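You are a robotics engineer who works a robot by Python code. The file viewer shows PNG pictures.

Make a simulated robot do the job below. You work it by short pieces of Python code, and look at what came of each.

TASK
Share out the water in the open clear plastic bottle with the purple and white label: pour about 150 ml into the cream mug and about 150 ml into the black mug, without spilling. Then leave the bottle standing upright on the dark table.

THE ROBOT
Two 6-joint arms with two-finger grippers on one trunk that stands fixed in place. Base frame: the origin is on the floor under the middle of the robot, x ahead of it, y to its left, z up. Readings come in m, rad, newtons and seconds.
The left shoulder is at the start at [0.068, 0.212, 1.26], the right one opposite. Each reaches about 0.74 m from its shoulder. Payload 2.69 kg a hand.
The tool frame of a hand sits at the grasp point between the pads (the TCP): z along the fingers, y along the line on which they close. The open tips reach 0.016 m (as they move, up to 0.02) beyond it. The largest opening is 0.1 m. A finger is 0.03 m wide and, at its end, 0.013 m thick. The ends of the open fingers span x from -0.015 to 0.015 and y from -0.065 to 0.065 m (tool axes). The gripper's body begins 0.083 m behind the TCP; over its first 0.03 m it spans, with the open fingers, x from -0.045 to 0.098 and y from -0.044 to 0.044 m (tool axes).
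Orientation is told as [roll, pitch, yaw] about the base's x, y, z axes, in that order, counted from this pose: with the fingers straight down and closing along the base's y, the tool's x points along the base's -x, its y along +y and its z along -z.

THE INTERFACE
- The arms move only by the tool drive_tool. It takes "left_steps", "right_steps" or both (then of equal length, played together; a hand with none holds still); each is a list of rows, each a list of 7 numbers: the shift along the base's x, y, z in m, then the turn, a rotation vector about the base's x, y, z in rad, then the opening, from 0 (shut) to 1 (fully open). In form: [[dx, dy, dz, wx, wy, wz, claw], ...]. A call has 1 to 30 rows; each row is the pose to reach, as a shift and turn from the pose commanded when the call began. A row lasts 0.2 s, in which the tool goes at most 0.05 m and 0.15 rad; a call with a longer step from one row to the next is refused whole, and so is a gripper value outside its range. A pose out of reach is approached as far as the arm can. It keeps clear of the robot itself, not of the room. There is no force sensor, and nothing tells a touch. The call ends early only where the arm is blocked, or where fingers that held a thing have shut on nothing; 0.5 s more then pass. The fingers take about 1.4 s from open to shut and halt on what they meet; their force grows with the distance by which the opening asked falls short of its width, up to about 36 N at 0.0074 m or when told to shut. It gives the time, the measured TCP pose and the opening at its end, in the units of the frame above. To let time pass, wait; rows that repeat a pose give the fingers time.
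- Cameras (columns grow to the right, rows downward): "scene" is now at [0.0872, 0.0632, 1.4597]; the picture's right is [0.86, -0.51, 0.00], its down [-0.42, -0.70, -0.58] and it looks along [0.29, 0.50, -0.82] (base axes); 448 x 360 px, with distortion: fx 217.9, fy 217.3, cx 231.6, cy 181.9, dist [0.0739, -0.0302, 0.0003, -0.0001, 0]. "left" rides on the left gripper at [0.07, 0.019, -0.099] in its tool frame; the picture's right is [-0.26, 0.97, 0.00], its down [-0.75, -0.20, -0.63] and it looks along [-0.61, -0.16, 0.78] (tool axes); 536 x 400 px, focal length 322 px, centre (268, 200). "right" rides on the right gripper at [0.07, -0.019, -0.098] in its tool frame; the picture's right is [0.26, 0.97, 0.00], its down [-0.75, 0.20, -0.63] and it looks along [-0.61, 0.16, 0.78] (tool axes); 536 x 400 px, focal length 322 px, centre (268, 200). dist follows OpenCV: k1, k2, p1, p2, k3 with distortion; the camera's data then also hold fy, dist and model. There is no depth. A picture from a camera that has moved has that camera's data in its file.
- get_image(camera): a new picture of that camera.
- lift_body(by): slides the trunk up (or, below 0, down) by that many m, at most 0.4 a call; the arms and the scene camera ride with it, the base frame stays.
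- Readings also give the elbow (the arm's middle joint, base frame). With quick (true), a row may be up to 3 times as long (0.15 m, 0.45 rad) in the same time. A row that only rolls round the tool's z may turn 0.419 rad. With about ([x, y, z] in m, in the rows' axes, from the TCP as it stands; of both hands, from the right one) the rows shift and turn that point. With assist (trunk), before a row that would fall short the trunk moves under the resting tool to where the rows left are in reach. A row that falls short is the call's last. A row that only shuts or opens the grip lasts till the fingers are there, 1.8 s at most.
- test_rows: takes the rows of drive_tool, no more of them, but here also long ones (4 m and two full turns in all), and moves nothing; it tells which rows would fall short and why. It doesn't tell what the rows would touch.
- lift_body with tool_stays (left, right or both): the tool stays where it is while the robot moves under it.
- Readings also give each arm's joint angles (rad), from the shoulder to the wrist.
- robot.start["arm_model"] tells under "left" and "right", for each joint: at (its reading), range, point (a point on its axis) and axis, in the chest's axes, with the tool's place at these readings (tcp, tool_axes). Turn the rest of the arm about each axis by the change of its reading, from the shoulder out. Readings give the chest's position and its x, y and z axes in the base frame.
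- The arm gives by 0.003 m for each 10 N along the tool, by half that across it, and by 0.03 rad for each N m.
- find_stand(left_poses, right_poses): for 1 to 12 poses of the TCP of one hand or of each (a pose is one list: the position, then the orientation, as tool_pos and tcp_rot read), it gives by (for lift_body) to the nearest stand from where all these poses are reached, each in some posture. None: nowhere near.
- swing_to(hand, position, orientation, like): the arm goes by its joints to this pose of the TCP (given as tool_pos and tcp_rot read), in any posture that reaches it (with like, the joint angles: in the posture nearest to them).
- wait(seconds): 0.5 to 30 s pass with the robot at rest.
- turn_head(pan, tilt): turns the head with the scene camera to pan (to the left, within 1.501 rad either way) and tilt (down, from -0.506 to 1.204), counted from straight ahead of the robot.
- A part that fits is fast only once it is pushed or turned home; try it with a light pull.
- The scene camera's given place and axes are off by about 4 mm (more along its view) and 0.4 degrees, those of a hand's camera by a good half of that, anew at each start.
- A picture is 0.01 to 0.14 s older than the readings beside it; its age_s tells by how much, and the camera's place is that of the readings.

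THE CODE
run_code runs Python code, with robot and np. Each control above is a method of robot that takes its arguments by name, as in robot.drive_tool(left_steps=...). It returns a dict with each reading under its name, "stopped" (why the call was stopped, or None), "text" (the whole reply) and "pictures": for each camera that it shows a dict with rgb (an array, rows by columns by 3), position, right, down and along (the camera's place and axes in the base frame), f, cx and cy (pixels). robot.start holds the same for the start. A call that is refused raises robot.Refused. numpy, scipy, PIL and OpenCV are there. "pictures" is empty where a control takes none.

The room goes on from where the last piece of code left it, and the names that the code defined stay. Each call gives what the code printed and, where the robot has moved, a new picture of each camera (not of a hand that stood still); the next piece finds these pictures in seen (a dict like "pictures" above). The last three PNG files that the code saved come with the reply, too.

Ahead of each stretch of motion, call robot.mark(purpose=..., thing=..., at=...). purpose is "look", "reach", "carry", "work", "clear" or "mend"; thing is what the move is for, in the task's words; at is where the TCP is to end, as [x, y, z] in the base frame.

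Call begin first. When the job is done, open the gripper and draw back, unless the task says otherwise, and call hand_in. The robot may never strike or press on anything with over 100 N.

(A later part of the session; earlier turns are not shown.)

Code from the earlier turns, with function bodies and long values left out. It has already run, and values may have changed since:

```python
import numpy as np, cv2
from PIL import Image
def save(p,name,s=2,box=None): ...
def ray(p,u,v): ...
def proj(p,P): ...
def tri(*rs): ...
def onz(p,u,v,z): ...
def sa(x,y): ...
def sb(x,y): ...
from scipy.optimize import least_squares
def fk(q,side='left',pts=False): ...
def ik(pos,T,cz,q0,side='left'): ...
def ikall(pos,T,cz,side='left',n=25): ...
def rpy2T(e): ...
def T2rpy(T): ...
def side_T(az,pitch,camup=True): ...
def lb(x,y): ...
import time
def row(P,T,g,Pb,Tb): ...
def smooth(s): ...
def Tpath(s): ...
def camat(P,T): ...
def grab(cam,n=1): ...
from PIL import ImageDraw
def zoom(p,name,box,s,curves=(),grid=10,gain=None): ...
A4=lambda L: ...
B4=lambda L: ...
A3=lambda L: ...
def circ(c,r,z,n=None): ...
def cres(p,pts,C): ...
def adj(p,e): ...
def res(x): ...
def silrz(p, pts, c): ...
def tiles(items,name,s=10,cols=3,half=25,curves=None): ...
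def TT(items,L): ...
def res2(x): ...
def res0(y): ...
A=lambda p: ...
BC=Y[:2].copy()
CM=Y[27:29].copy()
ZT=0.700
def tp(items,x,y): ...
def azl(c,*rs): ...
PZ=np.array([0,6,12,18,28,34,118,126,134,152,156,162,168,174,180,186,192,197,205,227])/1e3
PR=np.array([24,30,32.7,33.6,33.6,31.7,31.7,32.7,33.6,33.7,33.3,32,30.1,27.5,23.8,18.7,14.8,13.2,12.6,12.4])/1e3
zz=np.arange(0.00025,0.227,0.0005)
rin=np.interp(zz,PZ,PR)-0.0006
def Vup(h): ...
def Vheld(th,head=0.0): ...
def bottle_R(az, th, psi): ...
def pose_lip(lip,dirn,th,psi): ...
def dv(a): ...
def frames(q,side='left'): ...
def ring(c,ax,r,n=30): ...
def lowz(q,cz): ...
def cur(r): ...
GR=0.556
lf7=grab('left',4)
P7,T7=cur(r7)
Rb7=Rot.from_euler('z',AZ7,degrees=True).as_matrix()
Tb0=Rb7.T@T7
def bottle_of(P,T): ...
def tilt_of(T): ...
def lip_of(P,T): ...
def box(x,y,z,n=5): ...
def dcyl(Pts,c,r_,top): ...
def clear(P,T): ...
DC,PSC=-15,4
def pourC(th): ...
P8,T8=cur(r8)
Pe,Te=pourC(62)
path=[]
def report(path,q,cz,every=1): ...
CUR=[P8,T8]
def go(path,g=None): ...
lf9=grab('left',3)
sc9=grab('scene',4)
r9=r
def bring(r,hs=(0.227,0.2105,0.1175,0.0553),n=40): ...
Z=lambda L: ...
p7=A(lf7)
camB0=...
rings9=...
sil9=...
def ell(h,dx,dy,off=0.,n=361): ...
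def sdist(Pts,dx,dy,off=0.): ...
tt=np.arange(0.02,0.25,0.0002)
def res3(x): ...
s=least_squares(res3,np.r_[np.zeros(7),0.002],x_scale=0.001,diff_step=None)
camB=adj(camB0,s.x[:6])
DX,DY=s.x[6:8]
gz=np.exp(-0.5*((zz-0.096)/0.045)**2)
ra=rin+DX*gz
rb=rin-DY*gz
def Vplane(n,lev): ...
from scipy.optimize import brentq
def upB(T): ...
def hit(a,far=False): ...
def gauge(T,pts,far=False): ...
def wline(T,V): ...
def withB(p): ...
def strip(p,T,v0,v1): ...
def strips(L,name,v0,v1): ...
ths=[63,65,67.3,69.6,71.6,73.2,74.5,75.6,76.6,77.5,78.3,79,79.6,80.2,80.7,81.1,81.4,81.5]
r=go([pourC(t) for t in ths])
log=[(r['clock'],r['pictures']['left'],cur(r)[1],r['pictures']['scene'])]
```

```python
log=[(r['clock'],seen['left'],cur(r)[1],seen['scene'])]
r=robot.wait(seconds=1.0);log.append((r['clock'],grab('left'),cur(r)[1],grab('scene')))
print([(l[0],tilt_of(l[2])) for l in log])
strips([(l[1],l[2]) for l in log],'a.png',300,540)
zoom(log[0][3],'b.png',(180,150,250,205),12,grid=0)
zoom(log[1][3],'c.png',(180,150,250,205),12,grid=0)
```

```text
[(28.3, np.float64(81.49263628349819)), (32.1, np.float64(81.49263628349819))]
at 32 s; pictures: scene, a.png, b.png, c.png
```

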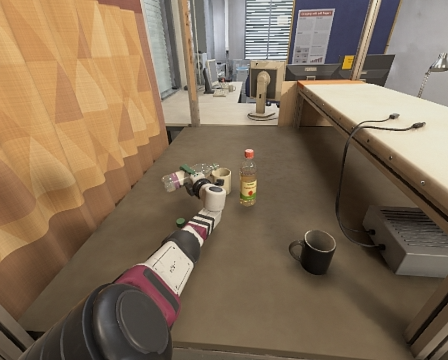

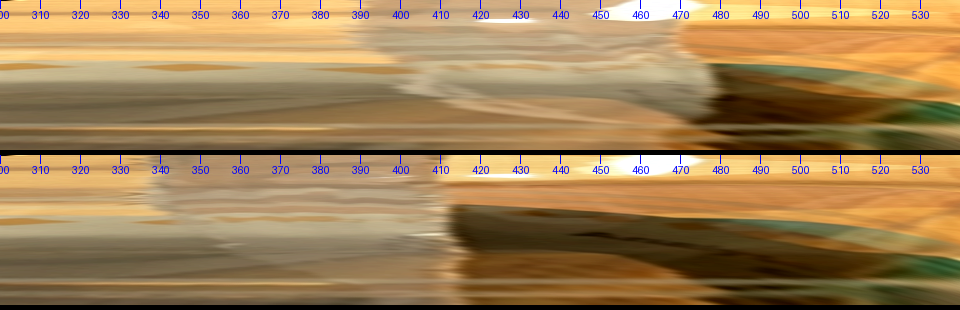

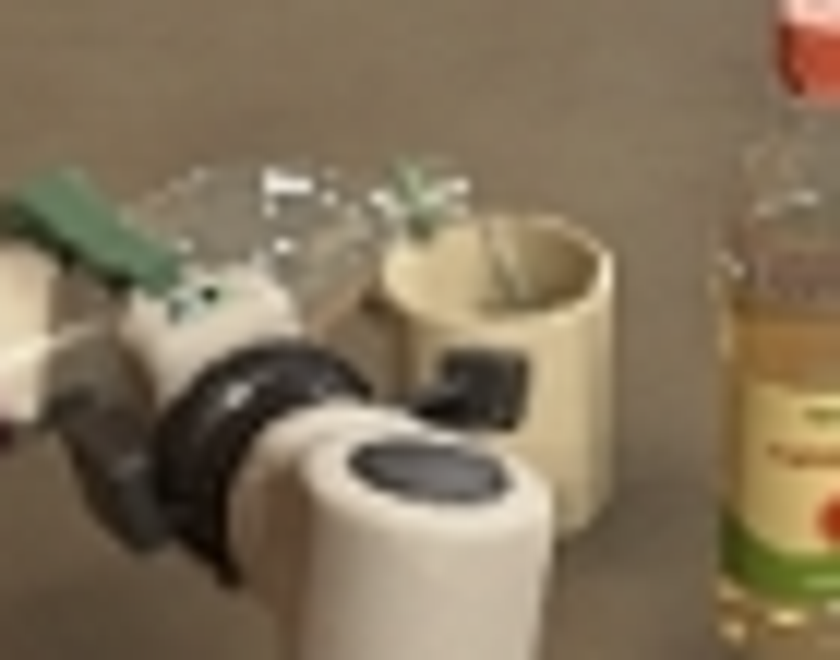

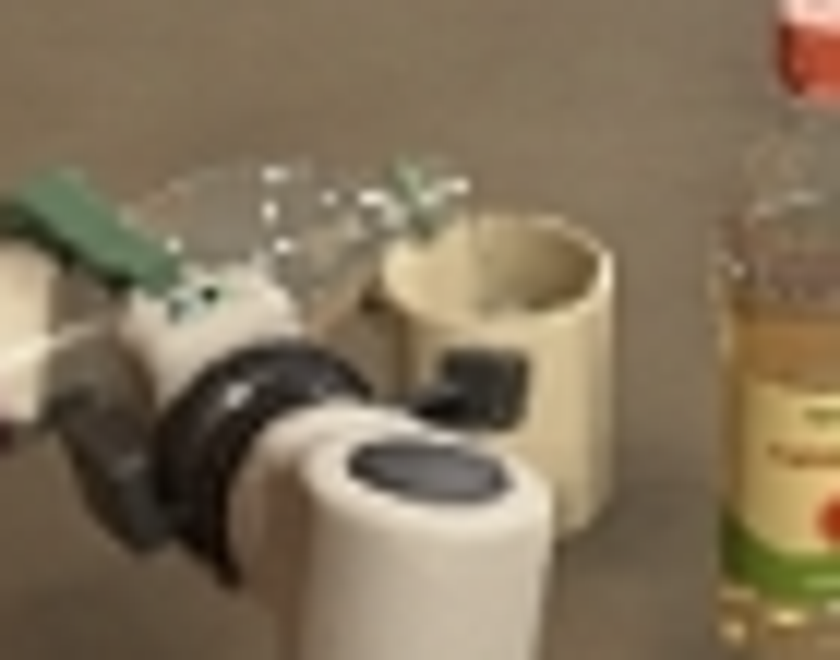

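```python
def auto(p,T,v0,v1):
    n=upB(T);Vs=np.arange(v0-3,v1+3,0.5);ls=np.linspace(-0.03,0.06,90);lv=np.interp(Vs,[Vplane(n,l) for l in ls],ls);rows=[]
    for h in np.linspace(0.162,0.125,30):
        E=ell(h,DX,DY,-0.0005,181)[50:131];f=E@n;o=np.argsort(f);U=proj(camB,E)
        rows.append(np.stack([np.interp(lv,f[o],U[o,0]),np.interp(lv,f[o],U[o,1])],1))
    M=np.array(rows,np.float32)-0.5;a=cv2.remap(p['rgb'],M[...,0],M[...,1],cv2.INTER_LINEAR).astype(float)
    e=np.sqrt(np.abs(a[:,10:]-a[:,:-10]).sum(2)).mean(0);return float(Vs[5+np.argmax(e)])
pa=grab('left');Ta=cur(r)[1]
r=go([pourC(t) for t in (82.4,83.4,84)])
pb=grab('left');Tb_=cur(r)[1];tb=r['clock'];t0=time.time()
Vb=auto(pb,Tb_,365,405)
Vh=Vheld(tilt_of(Tb_))*0.982;k=0.0033
hold=(1/max(357-Vh,20)-1/max(Vb-Vh,20))/k-0.35-(time.time()-t0)
nh=int(np.clip(round(hold/0.2),0,14))
sb_=grab('scene')
r=go([pourC(t) for t in [84]*nh+[82,78.5,74.5,70,66,63,62]])
print('Va',auto(pa,Ta,380,420),'Vb',Vb,tb,'Vh',Vh,'hold',hold,nh,[auto(l[1],l[2],v-20,v+20) for l,v in zip(log,(470,410))])
lf10=grab('left',2);sc10=grab('scene',2);r10=r
strips([(pa,Ta),(pb,Tb_),(lf10,cur(r)[1])],'a.png',260,500)
zoom(sb_,'b.png',(180,150,250,205),12,grid=0)
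zoom(sc10,'c.png',(180,150,250,205),12,grid=0)
```

```text
t 36.0 stop None err [-0.     -0.0026  0.0047] tilt 83.9 cmd 84.0 lip [0.5864 0.7064 0.821 ] gap 0.0583 cz 1.0
t 39.0 stop None err [-0.0016 -0.0009  0.0037] tilt 62.22 cmd 62.0 lip [0.5851 0.7086 0.86  ] gap 0.0583 cz 1.0
Va 406.5 Vb 376.5 36.0 Vh 305.4374306588296 hold 1.2481203784478851 6 [478.0, 413.0]
at 39 s; pictures: scene, left, a.png, b.png, c.png
```

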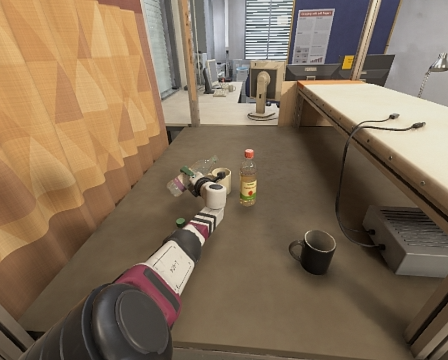

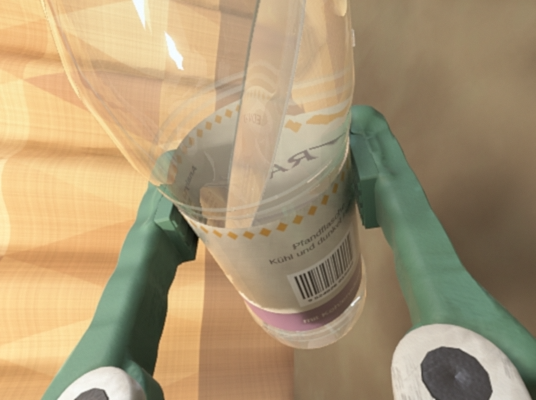

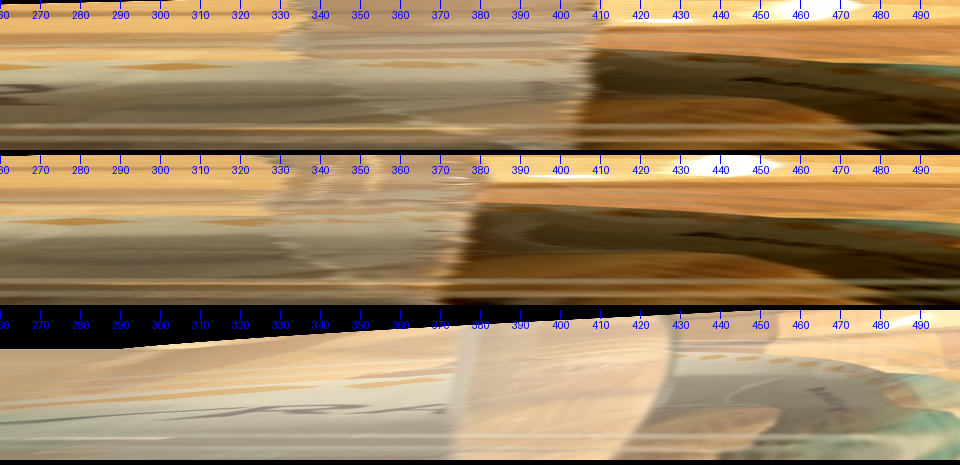

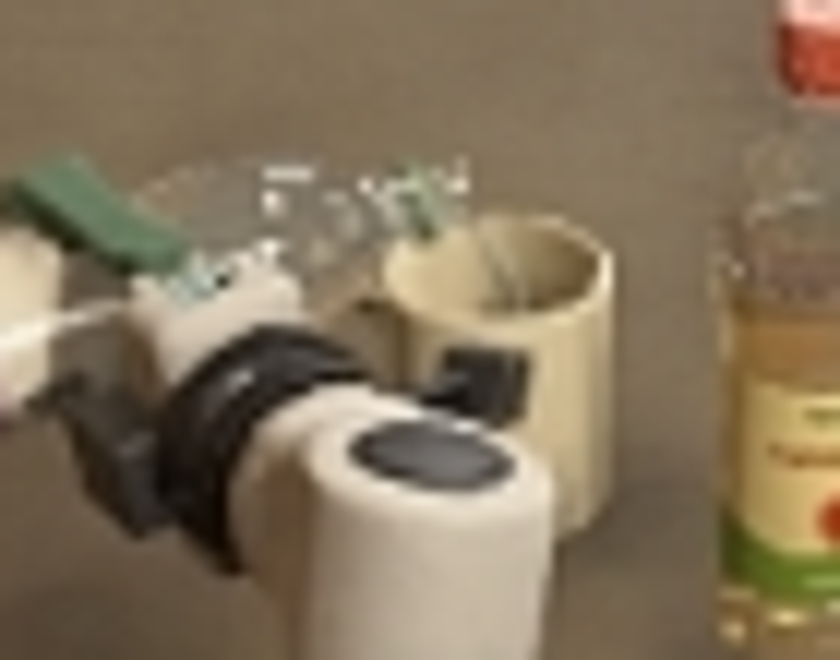

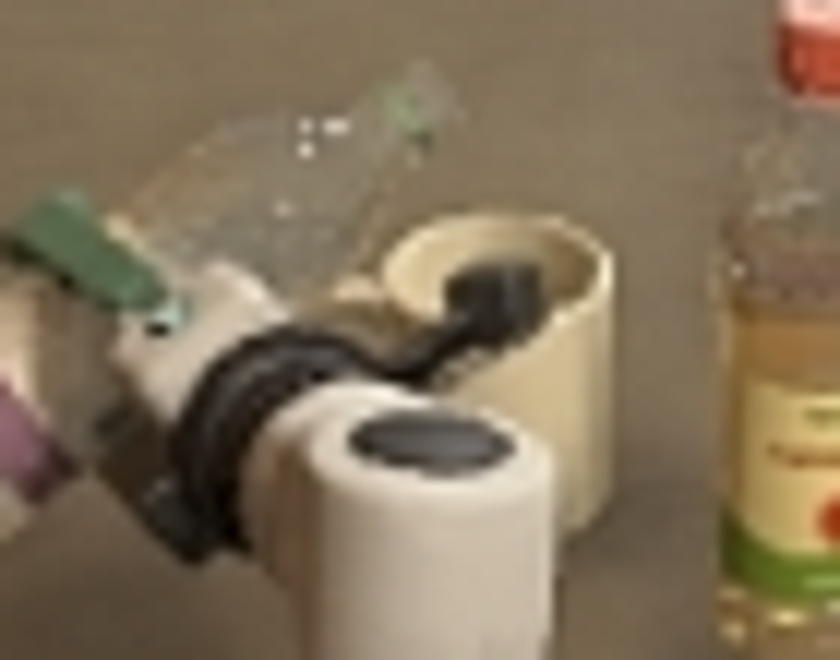

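```python
lf11=grab('left',3);print(robot.get_image(camera='left')['text'])
T10=cur(r10)[1]
strips([(lf10,T10),(seen['left'],T10),(lf11,T10)],'a.png',260,500)
zoom(withB(lf11),'b.png',(100,0,400,270),4,[wline(T10,v) for v in (357,)],grid=0)
zoom(withB(pa),'c.png',(30,0,400,370),3,[wline(Ta,v) for v in (406,)],grid=0)
```

```text
taken
at 39 s; pictures: a.png, b.png, c.png
```

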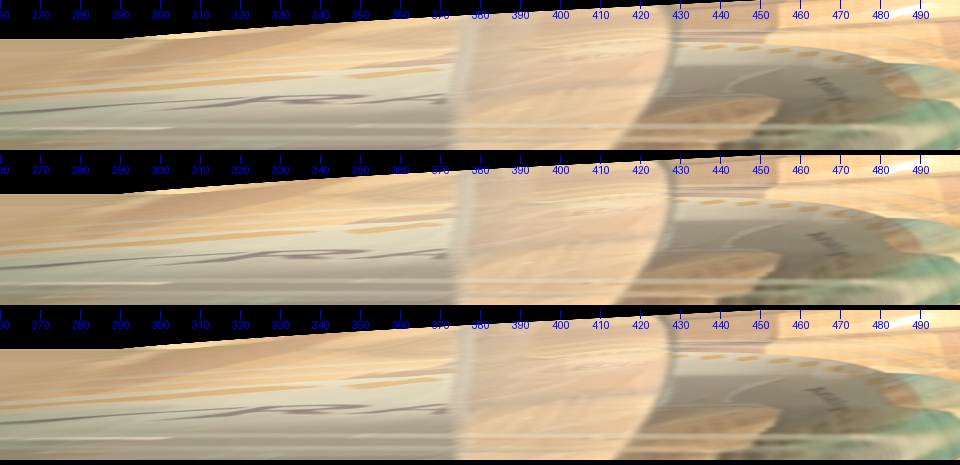

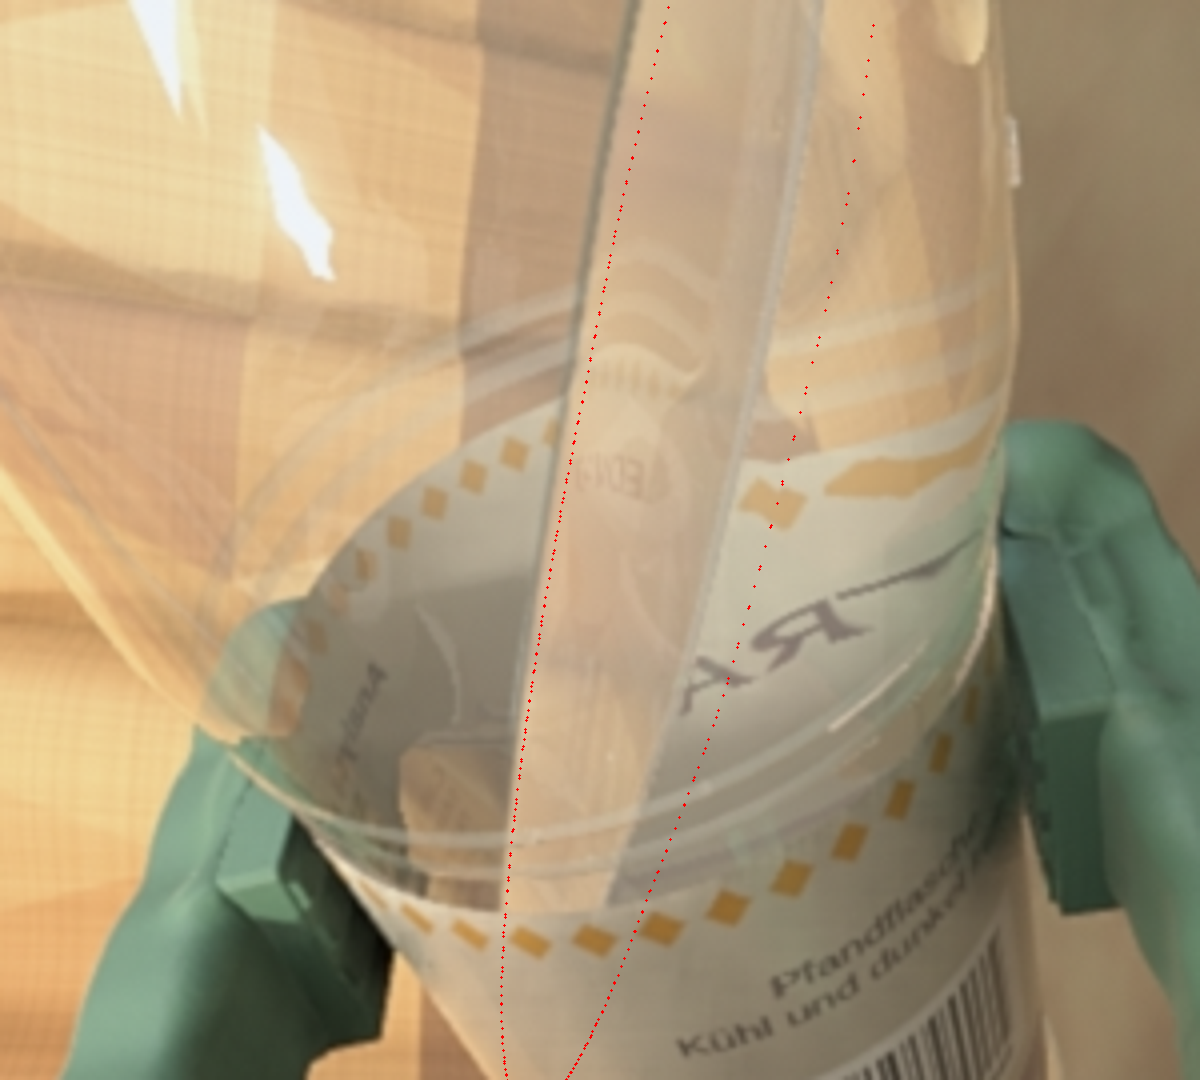

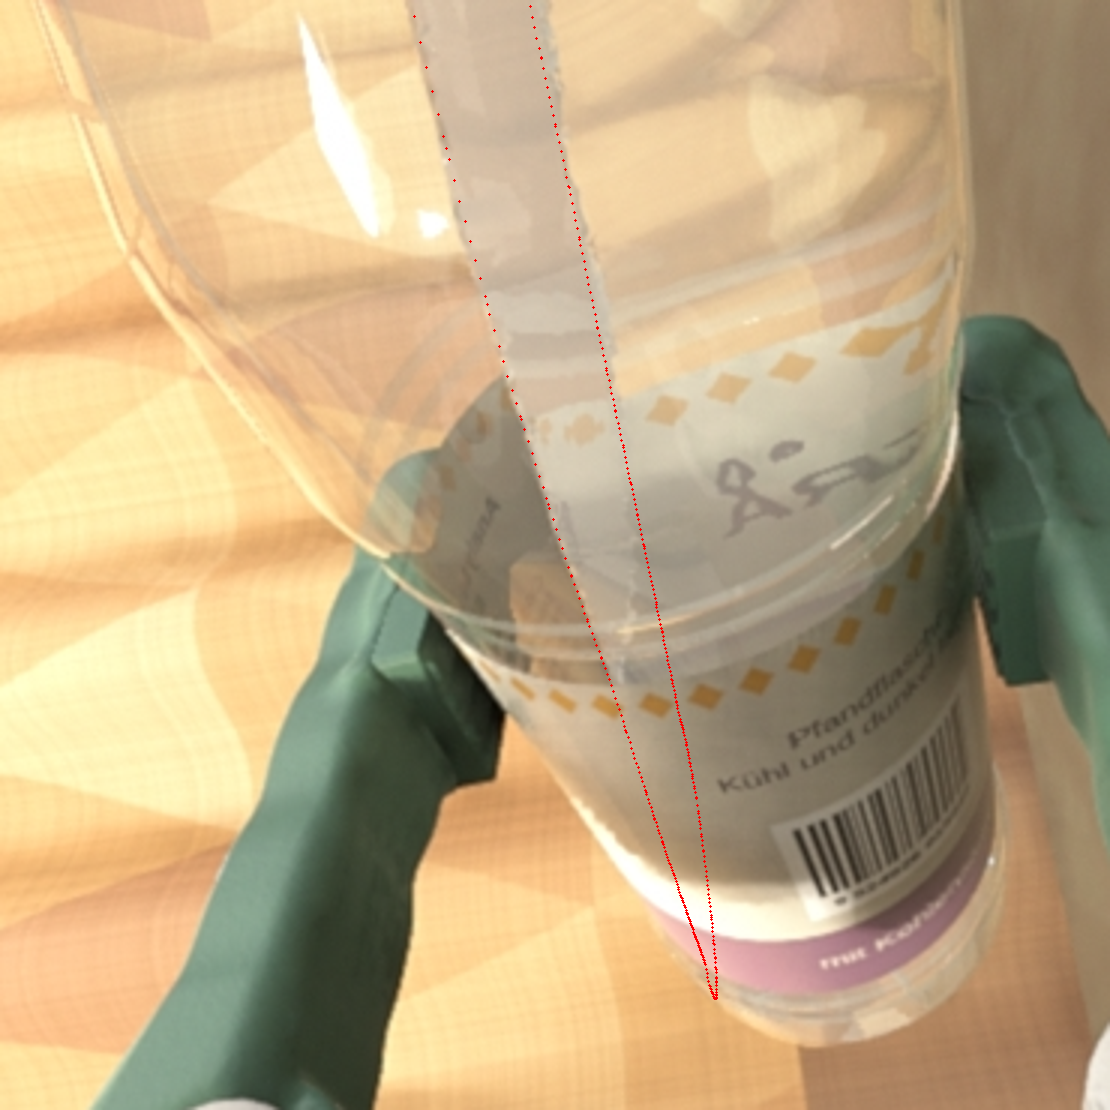

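```python
def planefit(near,far,T):
    Pts=np.array([hit(a) for a in near]+[hit(a,True) for a in far]);c=Pts.mean(0);n=np.linalg.svd(Pts-c)[2][2];n*=np.sign(n@upB(T))
    print('fit n',n,'tilt',np.degrees(np.arccos(n[2])).round(2),'grav',upB(T),round(tilt_of(T),2),'V',round(Vplane(n,c@n)),'rms',np.std((Pts-c)@n).round(5))
    print('  near',gauge(T,near),'far',gauge(T,far,True))
Q=lambda L:[(100+x/4,y/4) for x,y in L]
planefit(Q([(822,5),(795,200),(757,400),(712,590),(660,760),(612,895)]),Q([(638,5),(598,200),(567,390),(537,580),(515,740),(503,880)]),T10)
Q=lambda L:[(30+x/3,y/3) for x,y in L]
planefit(Q([(405,5),(440,150),(483,300),(528,450),(565,570),(605,680)]),Q([(548,5),(570,150),(600,300),(622,450),(632,560)]),Ta)
zoom(withB(pb),'a.png',(100,0,400,270),4,[wline(Tb_,v) for v in (376,)],grid=0)
zoom(sc10,'b.png',(160,140,250,215),12,grid=0,gain=1)
zoom(sc9,'c.png',(160,140,250,215),12,grid=0,gain=1)
```

```text
fit n [-0.0537  0.8906  0.4516] tilt 63.15 grav [-0.0602  0.8827  0.4661] 62.22 V 369 rms 0.00012
  near [375. 375. 373. 372. 373. 372.] far [371. 370. 368. 366. 364. 361.]
fit n [-0.0356  0.9832  0.1789] tilt 79.69 grav [-0.0631  0.987   0.1479] 81.49 V 414 rms 0.00058
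  near [410. 410. 408. 408. 410. 411.] far [385. 394. 394. 409. 430.]
at 39 s; pictures: a.png, b.png, c.png
```

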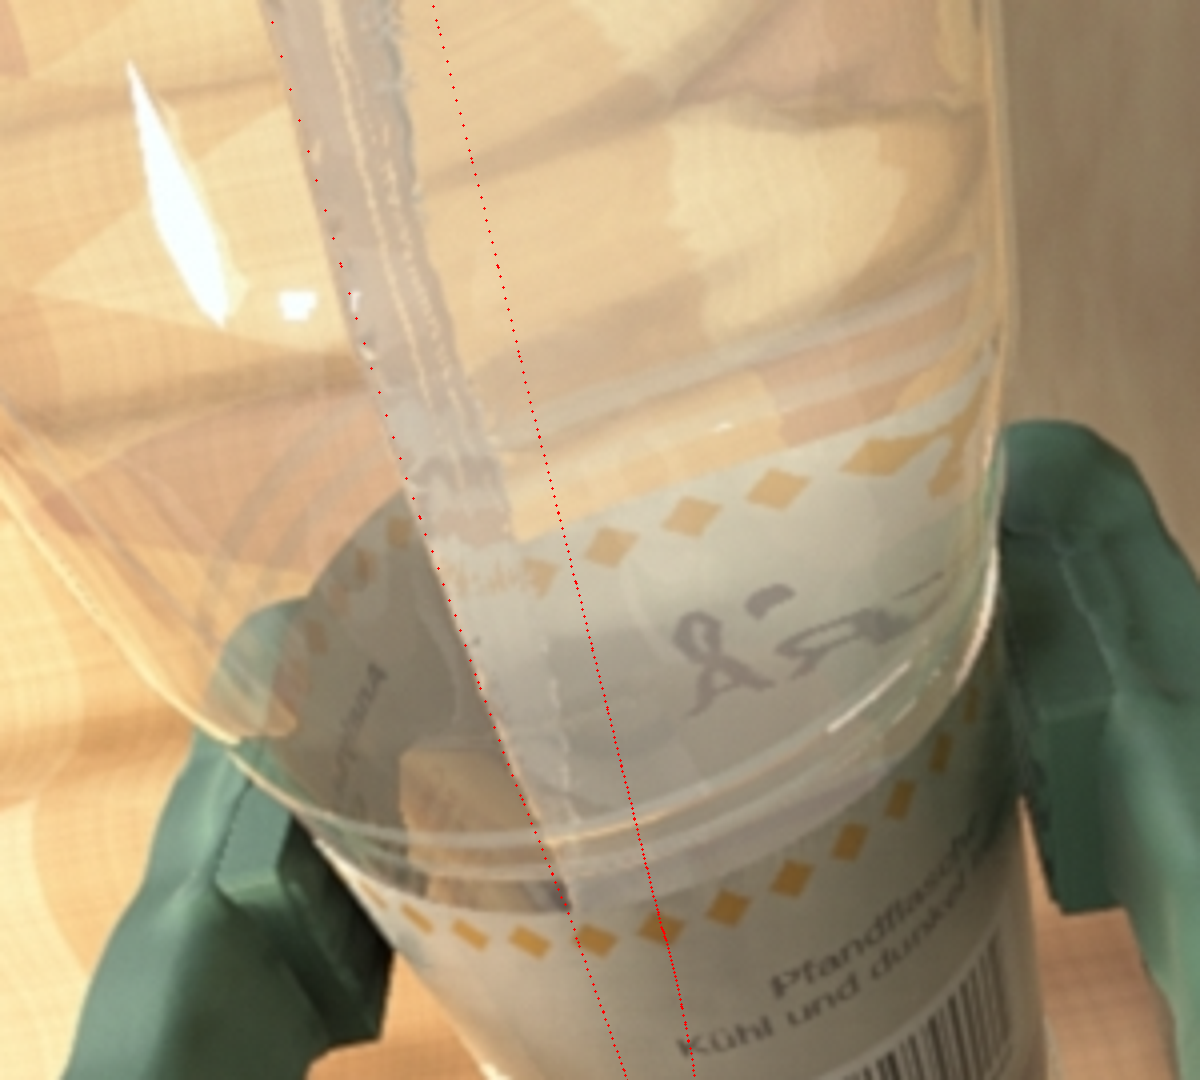

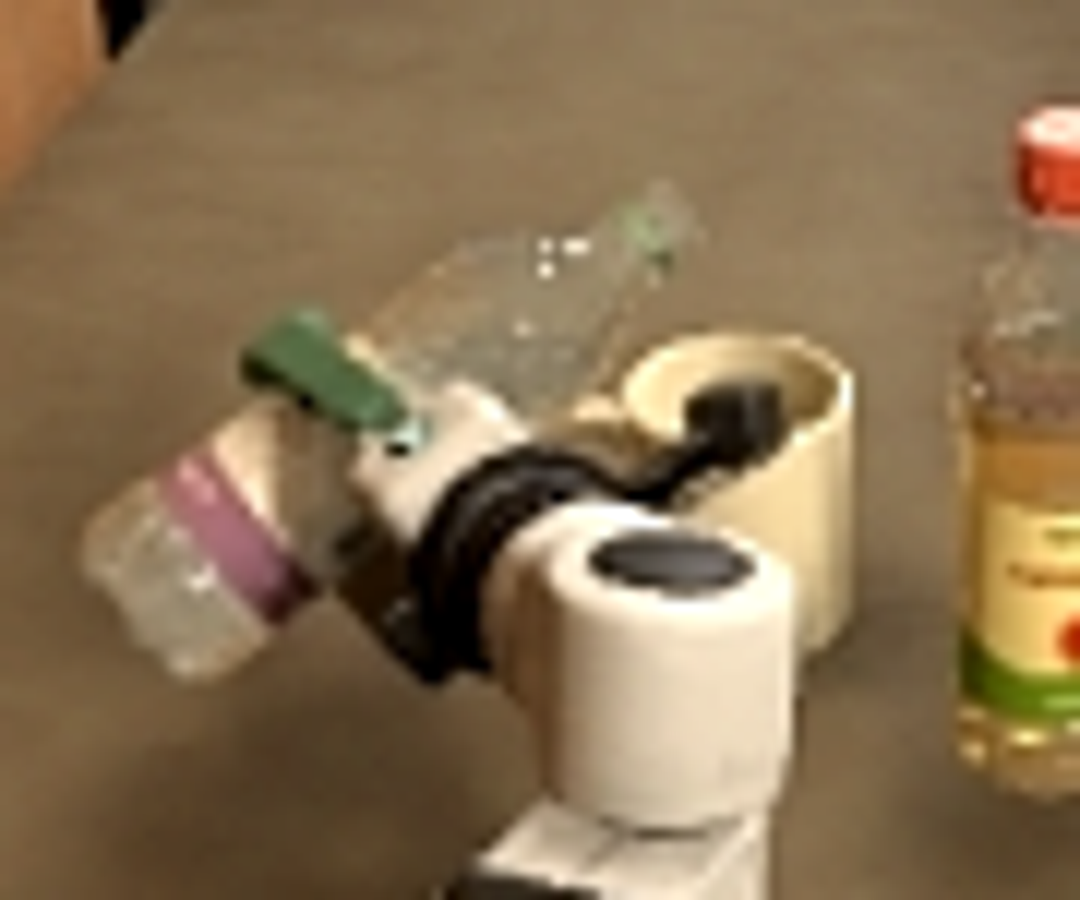

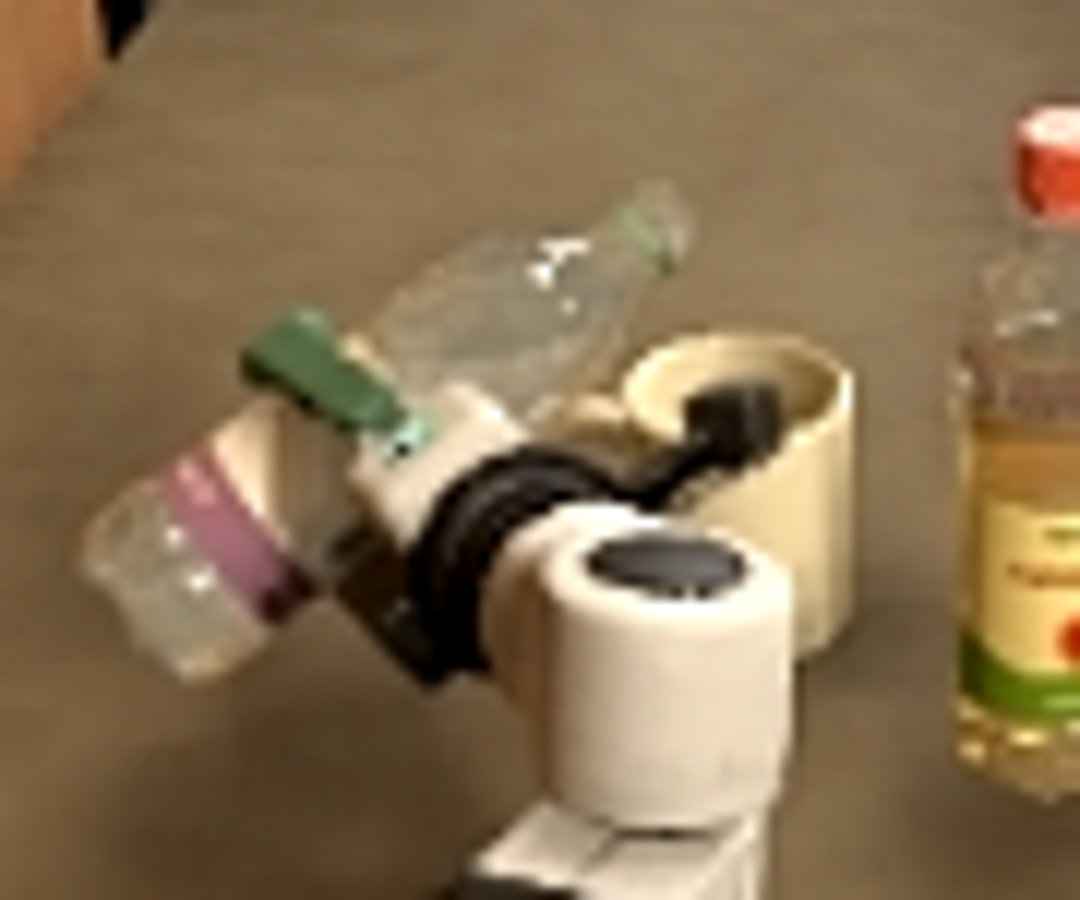

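```python
top_=[pourC(t) for t in (64,67.5,71.3,75,78,80.5,82.5,83.9,84.6,84.8,84.8,84.8,82.8,79,74.5,70,65.5)]
Pa_,Ta_=top_[-1];Pm=np.array([0.46,0.68,0.905]);AZM=DC+90-PSC
up=[]
N=14
for s in np.linspace(0,1,N+1)[1:]:
    k=(lambda x:x+x*x-x**3)(s)
    up.append((Pa_+(Pm-Pa_)*[smooth(s),smooth(s)**1.5,k],bottle_R(AZM,65.5*(1-k),PSC)@Tb0))
report(top_+up,np.array(r10['left_joint angles']),1.0,2)
print(robot.test_rows(left_steps=[row(P,T,GR,*CUR) for P,T in (top_+up)[1:]])['text'])
print(proj(camat(*up[-1]),circ(CM,0.04,0.7925,7)).round())
```

```text
64.0 [0.467 0.74  0.805] [ 0.62  0.79  0.    0.43 -0.92 -0.85 -2.47] 0.0 [0.741 0.796] [0.039 0.019 0.232 0.034]
71.3 [0.462 0.741 0.803] [ 0.62  0.79  0.    0.4  -0.95 -0.85 -2.55] 0.0 [0.735 0.796] [0.045 0.014 0.233 0.037]
78.0 [0.46  0.742 0.807] [ 0.62  0.79  0.    0.4  -0.97 -0.87 -2.65] 0.0 [0.735 0.796] [0.053 0.012 0.234 0.04 ]
82.5 [0.459 0.742 0.812] [ 0.62  0.79  0.    0.41 -0.98 -0.88 -2.73] 0.0 [0.737 0.797] [0.059 0.013 0.235 0.042]
84.6 [0.459 0.742 0.816] [ 0.62  0.79  0.    0.42 -0.97 -0.89 -2.78] 0.0 [0.74  0.797] [0.063 0.014 0.235 0.043]
84.8 [0.459 0.742 0.816] [ 0.62  0.8   0.    0.43 -0.97 -0.89 -2.78] 0.0 [0.741 0.797] [0.064 0.014 0.235 0.043]
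82.8 [0.459 0.742 0.812] [ 0.62  0.79  0.    0.41 -0.98 -0.88 -2.74] 0.0 [0.738 0.797] [0.059 0.013 0.235 0.042]
74.5 [0.461 0.742 0.804] [ 0.62  0.79  0.    0.4  -0.97 -0.86 -2.59] 0.0 [0.734 0.796] [0.05  0.012 0.233 0.039]
65.5 [0.466 0.74  0.805] [ 0.62  0.79  0.    0.43 -0.92 -0.85 -2.48] 0.0 [0.739 0.796] [0.04  0.018 0.232 0.035]
55.0 [0.466 0.74  0.821] [ 0.56  0.82  0.    0.61 -0.78 -0.9  -2.45] 0.0 [0.761 0.792] [0.044 0.028 0.236 0.039]
43.0 [0.465 0.735 0.839] [ 0.5   0.85  0.    0.79 -0.64 -0.96 -2.37] 0.0 [0.783 0.789] [0.053 0.036 0.239 0.049]
30.6 [0.464 0.726 0.858] [ 0.44  0.89  0.    0.98 -0.53 -1.03 -2.26] 0.0 [0.803 0.788] [0.063 0.052 0.233 0.064]
18.9 [0.462 0.712 0.876] [ 0.39  0.92  0.    1.14 -0.45 -1.11 -2.12] 0.0 [0.821 0.789] [0.077 0.069 0.224 0.09 ]
9.2 [0.461 0.697 0.891] [ 0.35  0.94  0.    1.27 -0.4  -1.18 -1.98] 0.0 [0.835 0.789] [0.092 0.07  0.217 0.101]
2.5 [0.46  0.685 0.901] [ 0.33  0.95  0.    1.36 -0.38 -1.22 -1.89] 0.0 [0.844 0.79 ] [0.104 0.07  0.213 0.1  ]
0.0 [0.46  0.68  0.905] [ 0.32  0.96  0.    1.39 -0.37 -1.24 -1.85] 0.0 [0.848 0.79 ] [0.109 0.07  0.211 0.1  ]
every row is in reach
[[509. 162.]
 [450. 148.]
 [406. 169.]
 [413. 209.]
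 [476. 232.]
 [529. 205.]
 [509. 162.]]
at 39 s; pictures: scene
```

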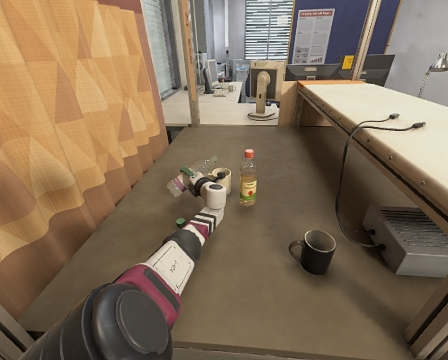

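```python
up=[]
for s in np.linspace(0,1,14)[1:]:
    k=s+s*s-s**3
    up.append((Pa_+(Pm-Pa_)*[smooth(s),smooth(s)**1.5,k],bottle_R(AZM,65.5*(1-k),PSC)@Tb0))
robot.mark(purpose="work",thing="top the cream mug up to 150 ml and right the bottle",at=[float(x) for x in Pm])
r=go(top_+up);r12=r
lf12=grab('left',4);sc12=grab('scene',3)
zoom(A(lf12),'a.png',(0,0,536,400),2.2,grid=0)
zoom(A(lf12),'b.png',(380,120,536,320),6,[circ(CM,0.0382,0.7925,40)],grid=0)
zoom(sc12,'c.png',(150,130,270,235),9,grid=0)
```

```text
t 45.6 stop None err [-0.0015  0.      0.0027] tilt 0.48 cmd 0.0 lip [0.466  0.6698 1.0387] gap 0.0583 cz 1.0
at 46 s; pictures: scene, left, a.png, b.png, c.png
```

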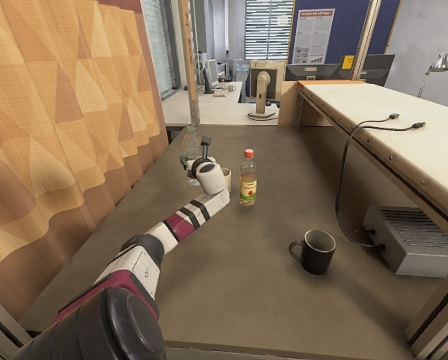

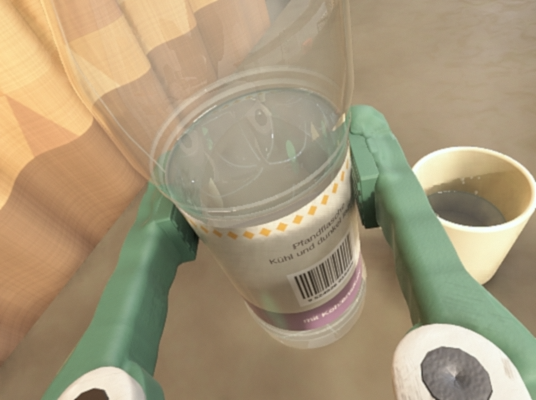

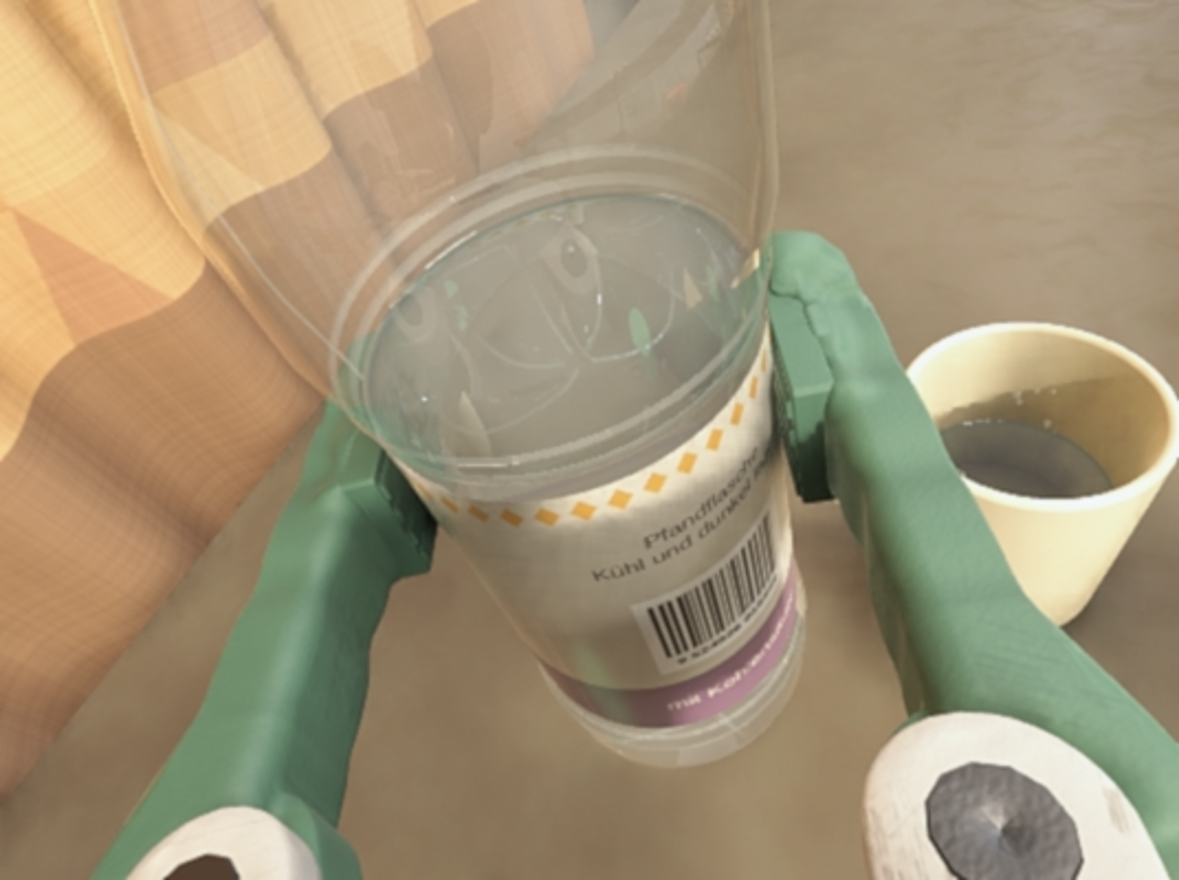

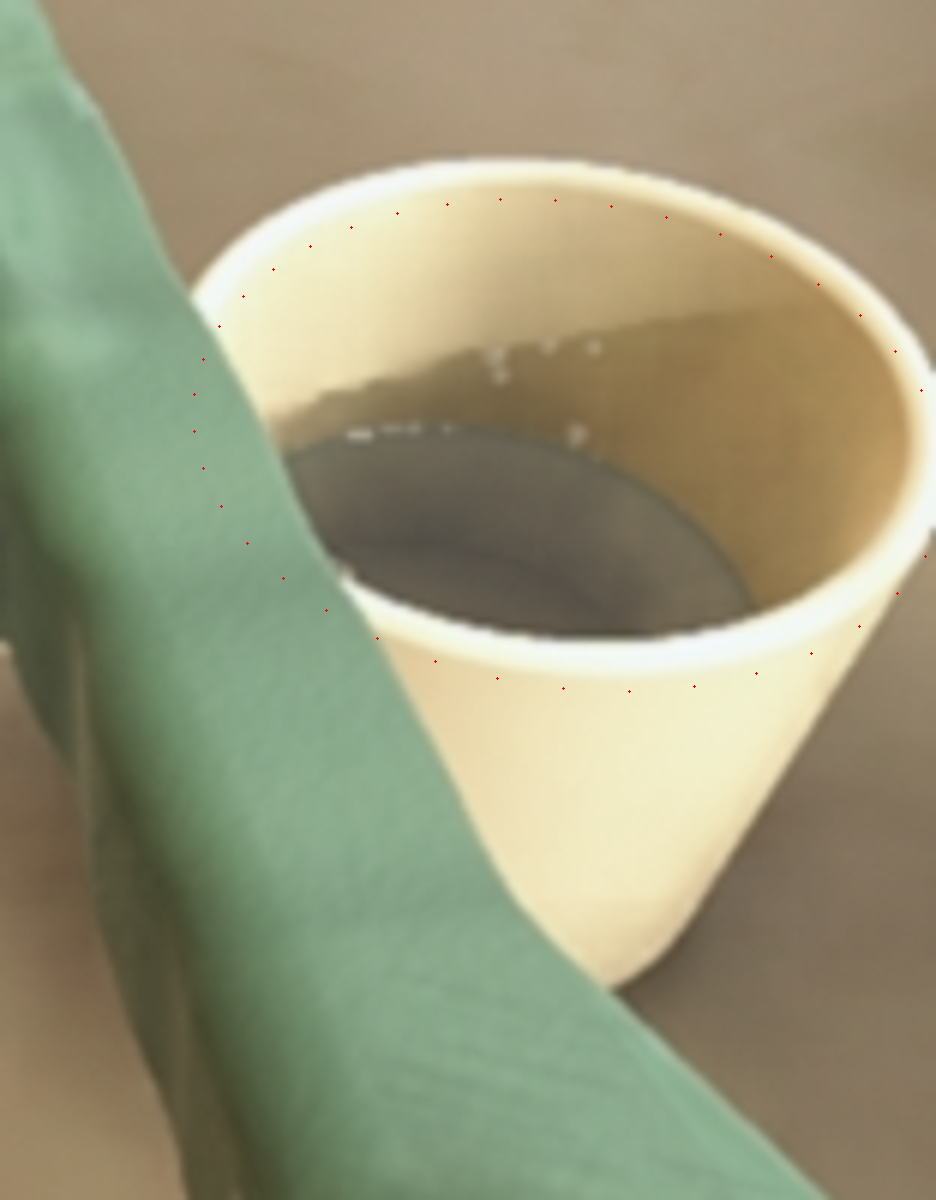

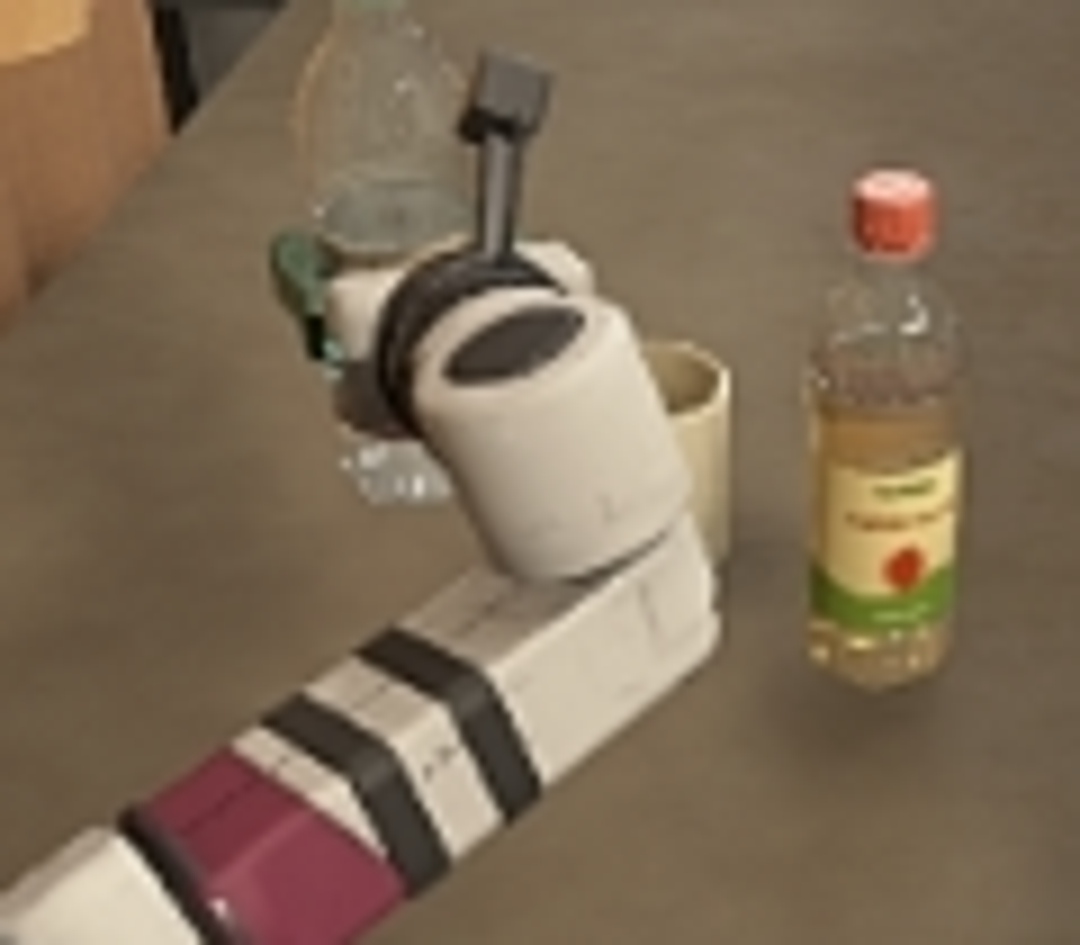

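```python
T12=cur(r12)[1]
print('bottle far',gauge(T12,Z([(395,305),(450,248),(530,210),(610,195),(680,203)]),True),[hit(a,True)[2].round(4) for a in Z([(450,248),(530,210),(610,195)])])
zoom(withB(lf12),'a.png',(140,60,370,250),5,[],grid=0,gain=1)
zoom(withB(lf12),'b.png',(140,60,370,250),5,[wline(T12,356)[::2]],grid=0,gain=1)
Q=lambda L:[(380+x/6,120+y/6) for x,y in L]
outer=Q([(205,285),(290,210),(400,168),(520,158),(650,174),(780,222),(890,310),(860,615),(760,660),(620,680),(480,660),(380,618)])
inner=Q([(400,192),(520,183),(650,198),(770,243),(865,320),(908,430),(870,540),(760,612),(620,638),(480,625),(370,587)])
wat=Q([(295,455),(370,432),(460,426),(550,440),(640,480),(710,538),(752,602)])
base=Q([(620,985),(650,966),(675,938)])
p12=A(lf12)
for zr in (0.7925,0.797,0.80):
    f=lambda x:cres(p12,outer,circ(x[:2],x[2],zr-0.001))+cres(p12,inner,circ(x[:2],x[3],zr-0.001))+cres(p12,wat,circ(x[:2],x[3],x[4]))+cres(p12,base,circ(x[:2],x[2],x[5]))
    s=least_squares(f,[*CM,0.04,0.0365,0.75,0.71],x_scale=0.001);x=s.x
    print(zr,x,np.std(s.fun).round(2),'V for floor 0.706/0.708/0.710',[round(np.pi*x[3]**2*(x[4]-b)*1e6) for b in (0.706,0.708,0.71)])
```

```text
bottle far [354. 356. 355. 354. 353.] [np.float64(0.1192), np.float64(0.1188), np.float64(0.1187)]
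0.7925 [0.5994 0.7116 0.041  0.0366 0.7412 0.7087] 0.71 V for floor 0.706/0.708/0.710 [148, 140, 131]
0.797 [0.5961 0.7091 0.0401 0.0358 0.7468 0.715 ] 0.71 V for floor 0.706/0.708/0.710 [164, 156, 148]
0.8 [0.5939 0.7074 0.0395 0.0353 0.7505 0.7192] 0.71 V for floor 0.706/0.708/0.710 [174, 166, 158]
at 46 s; pictures: a.png, b.png
```

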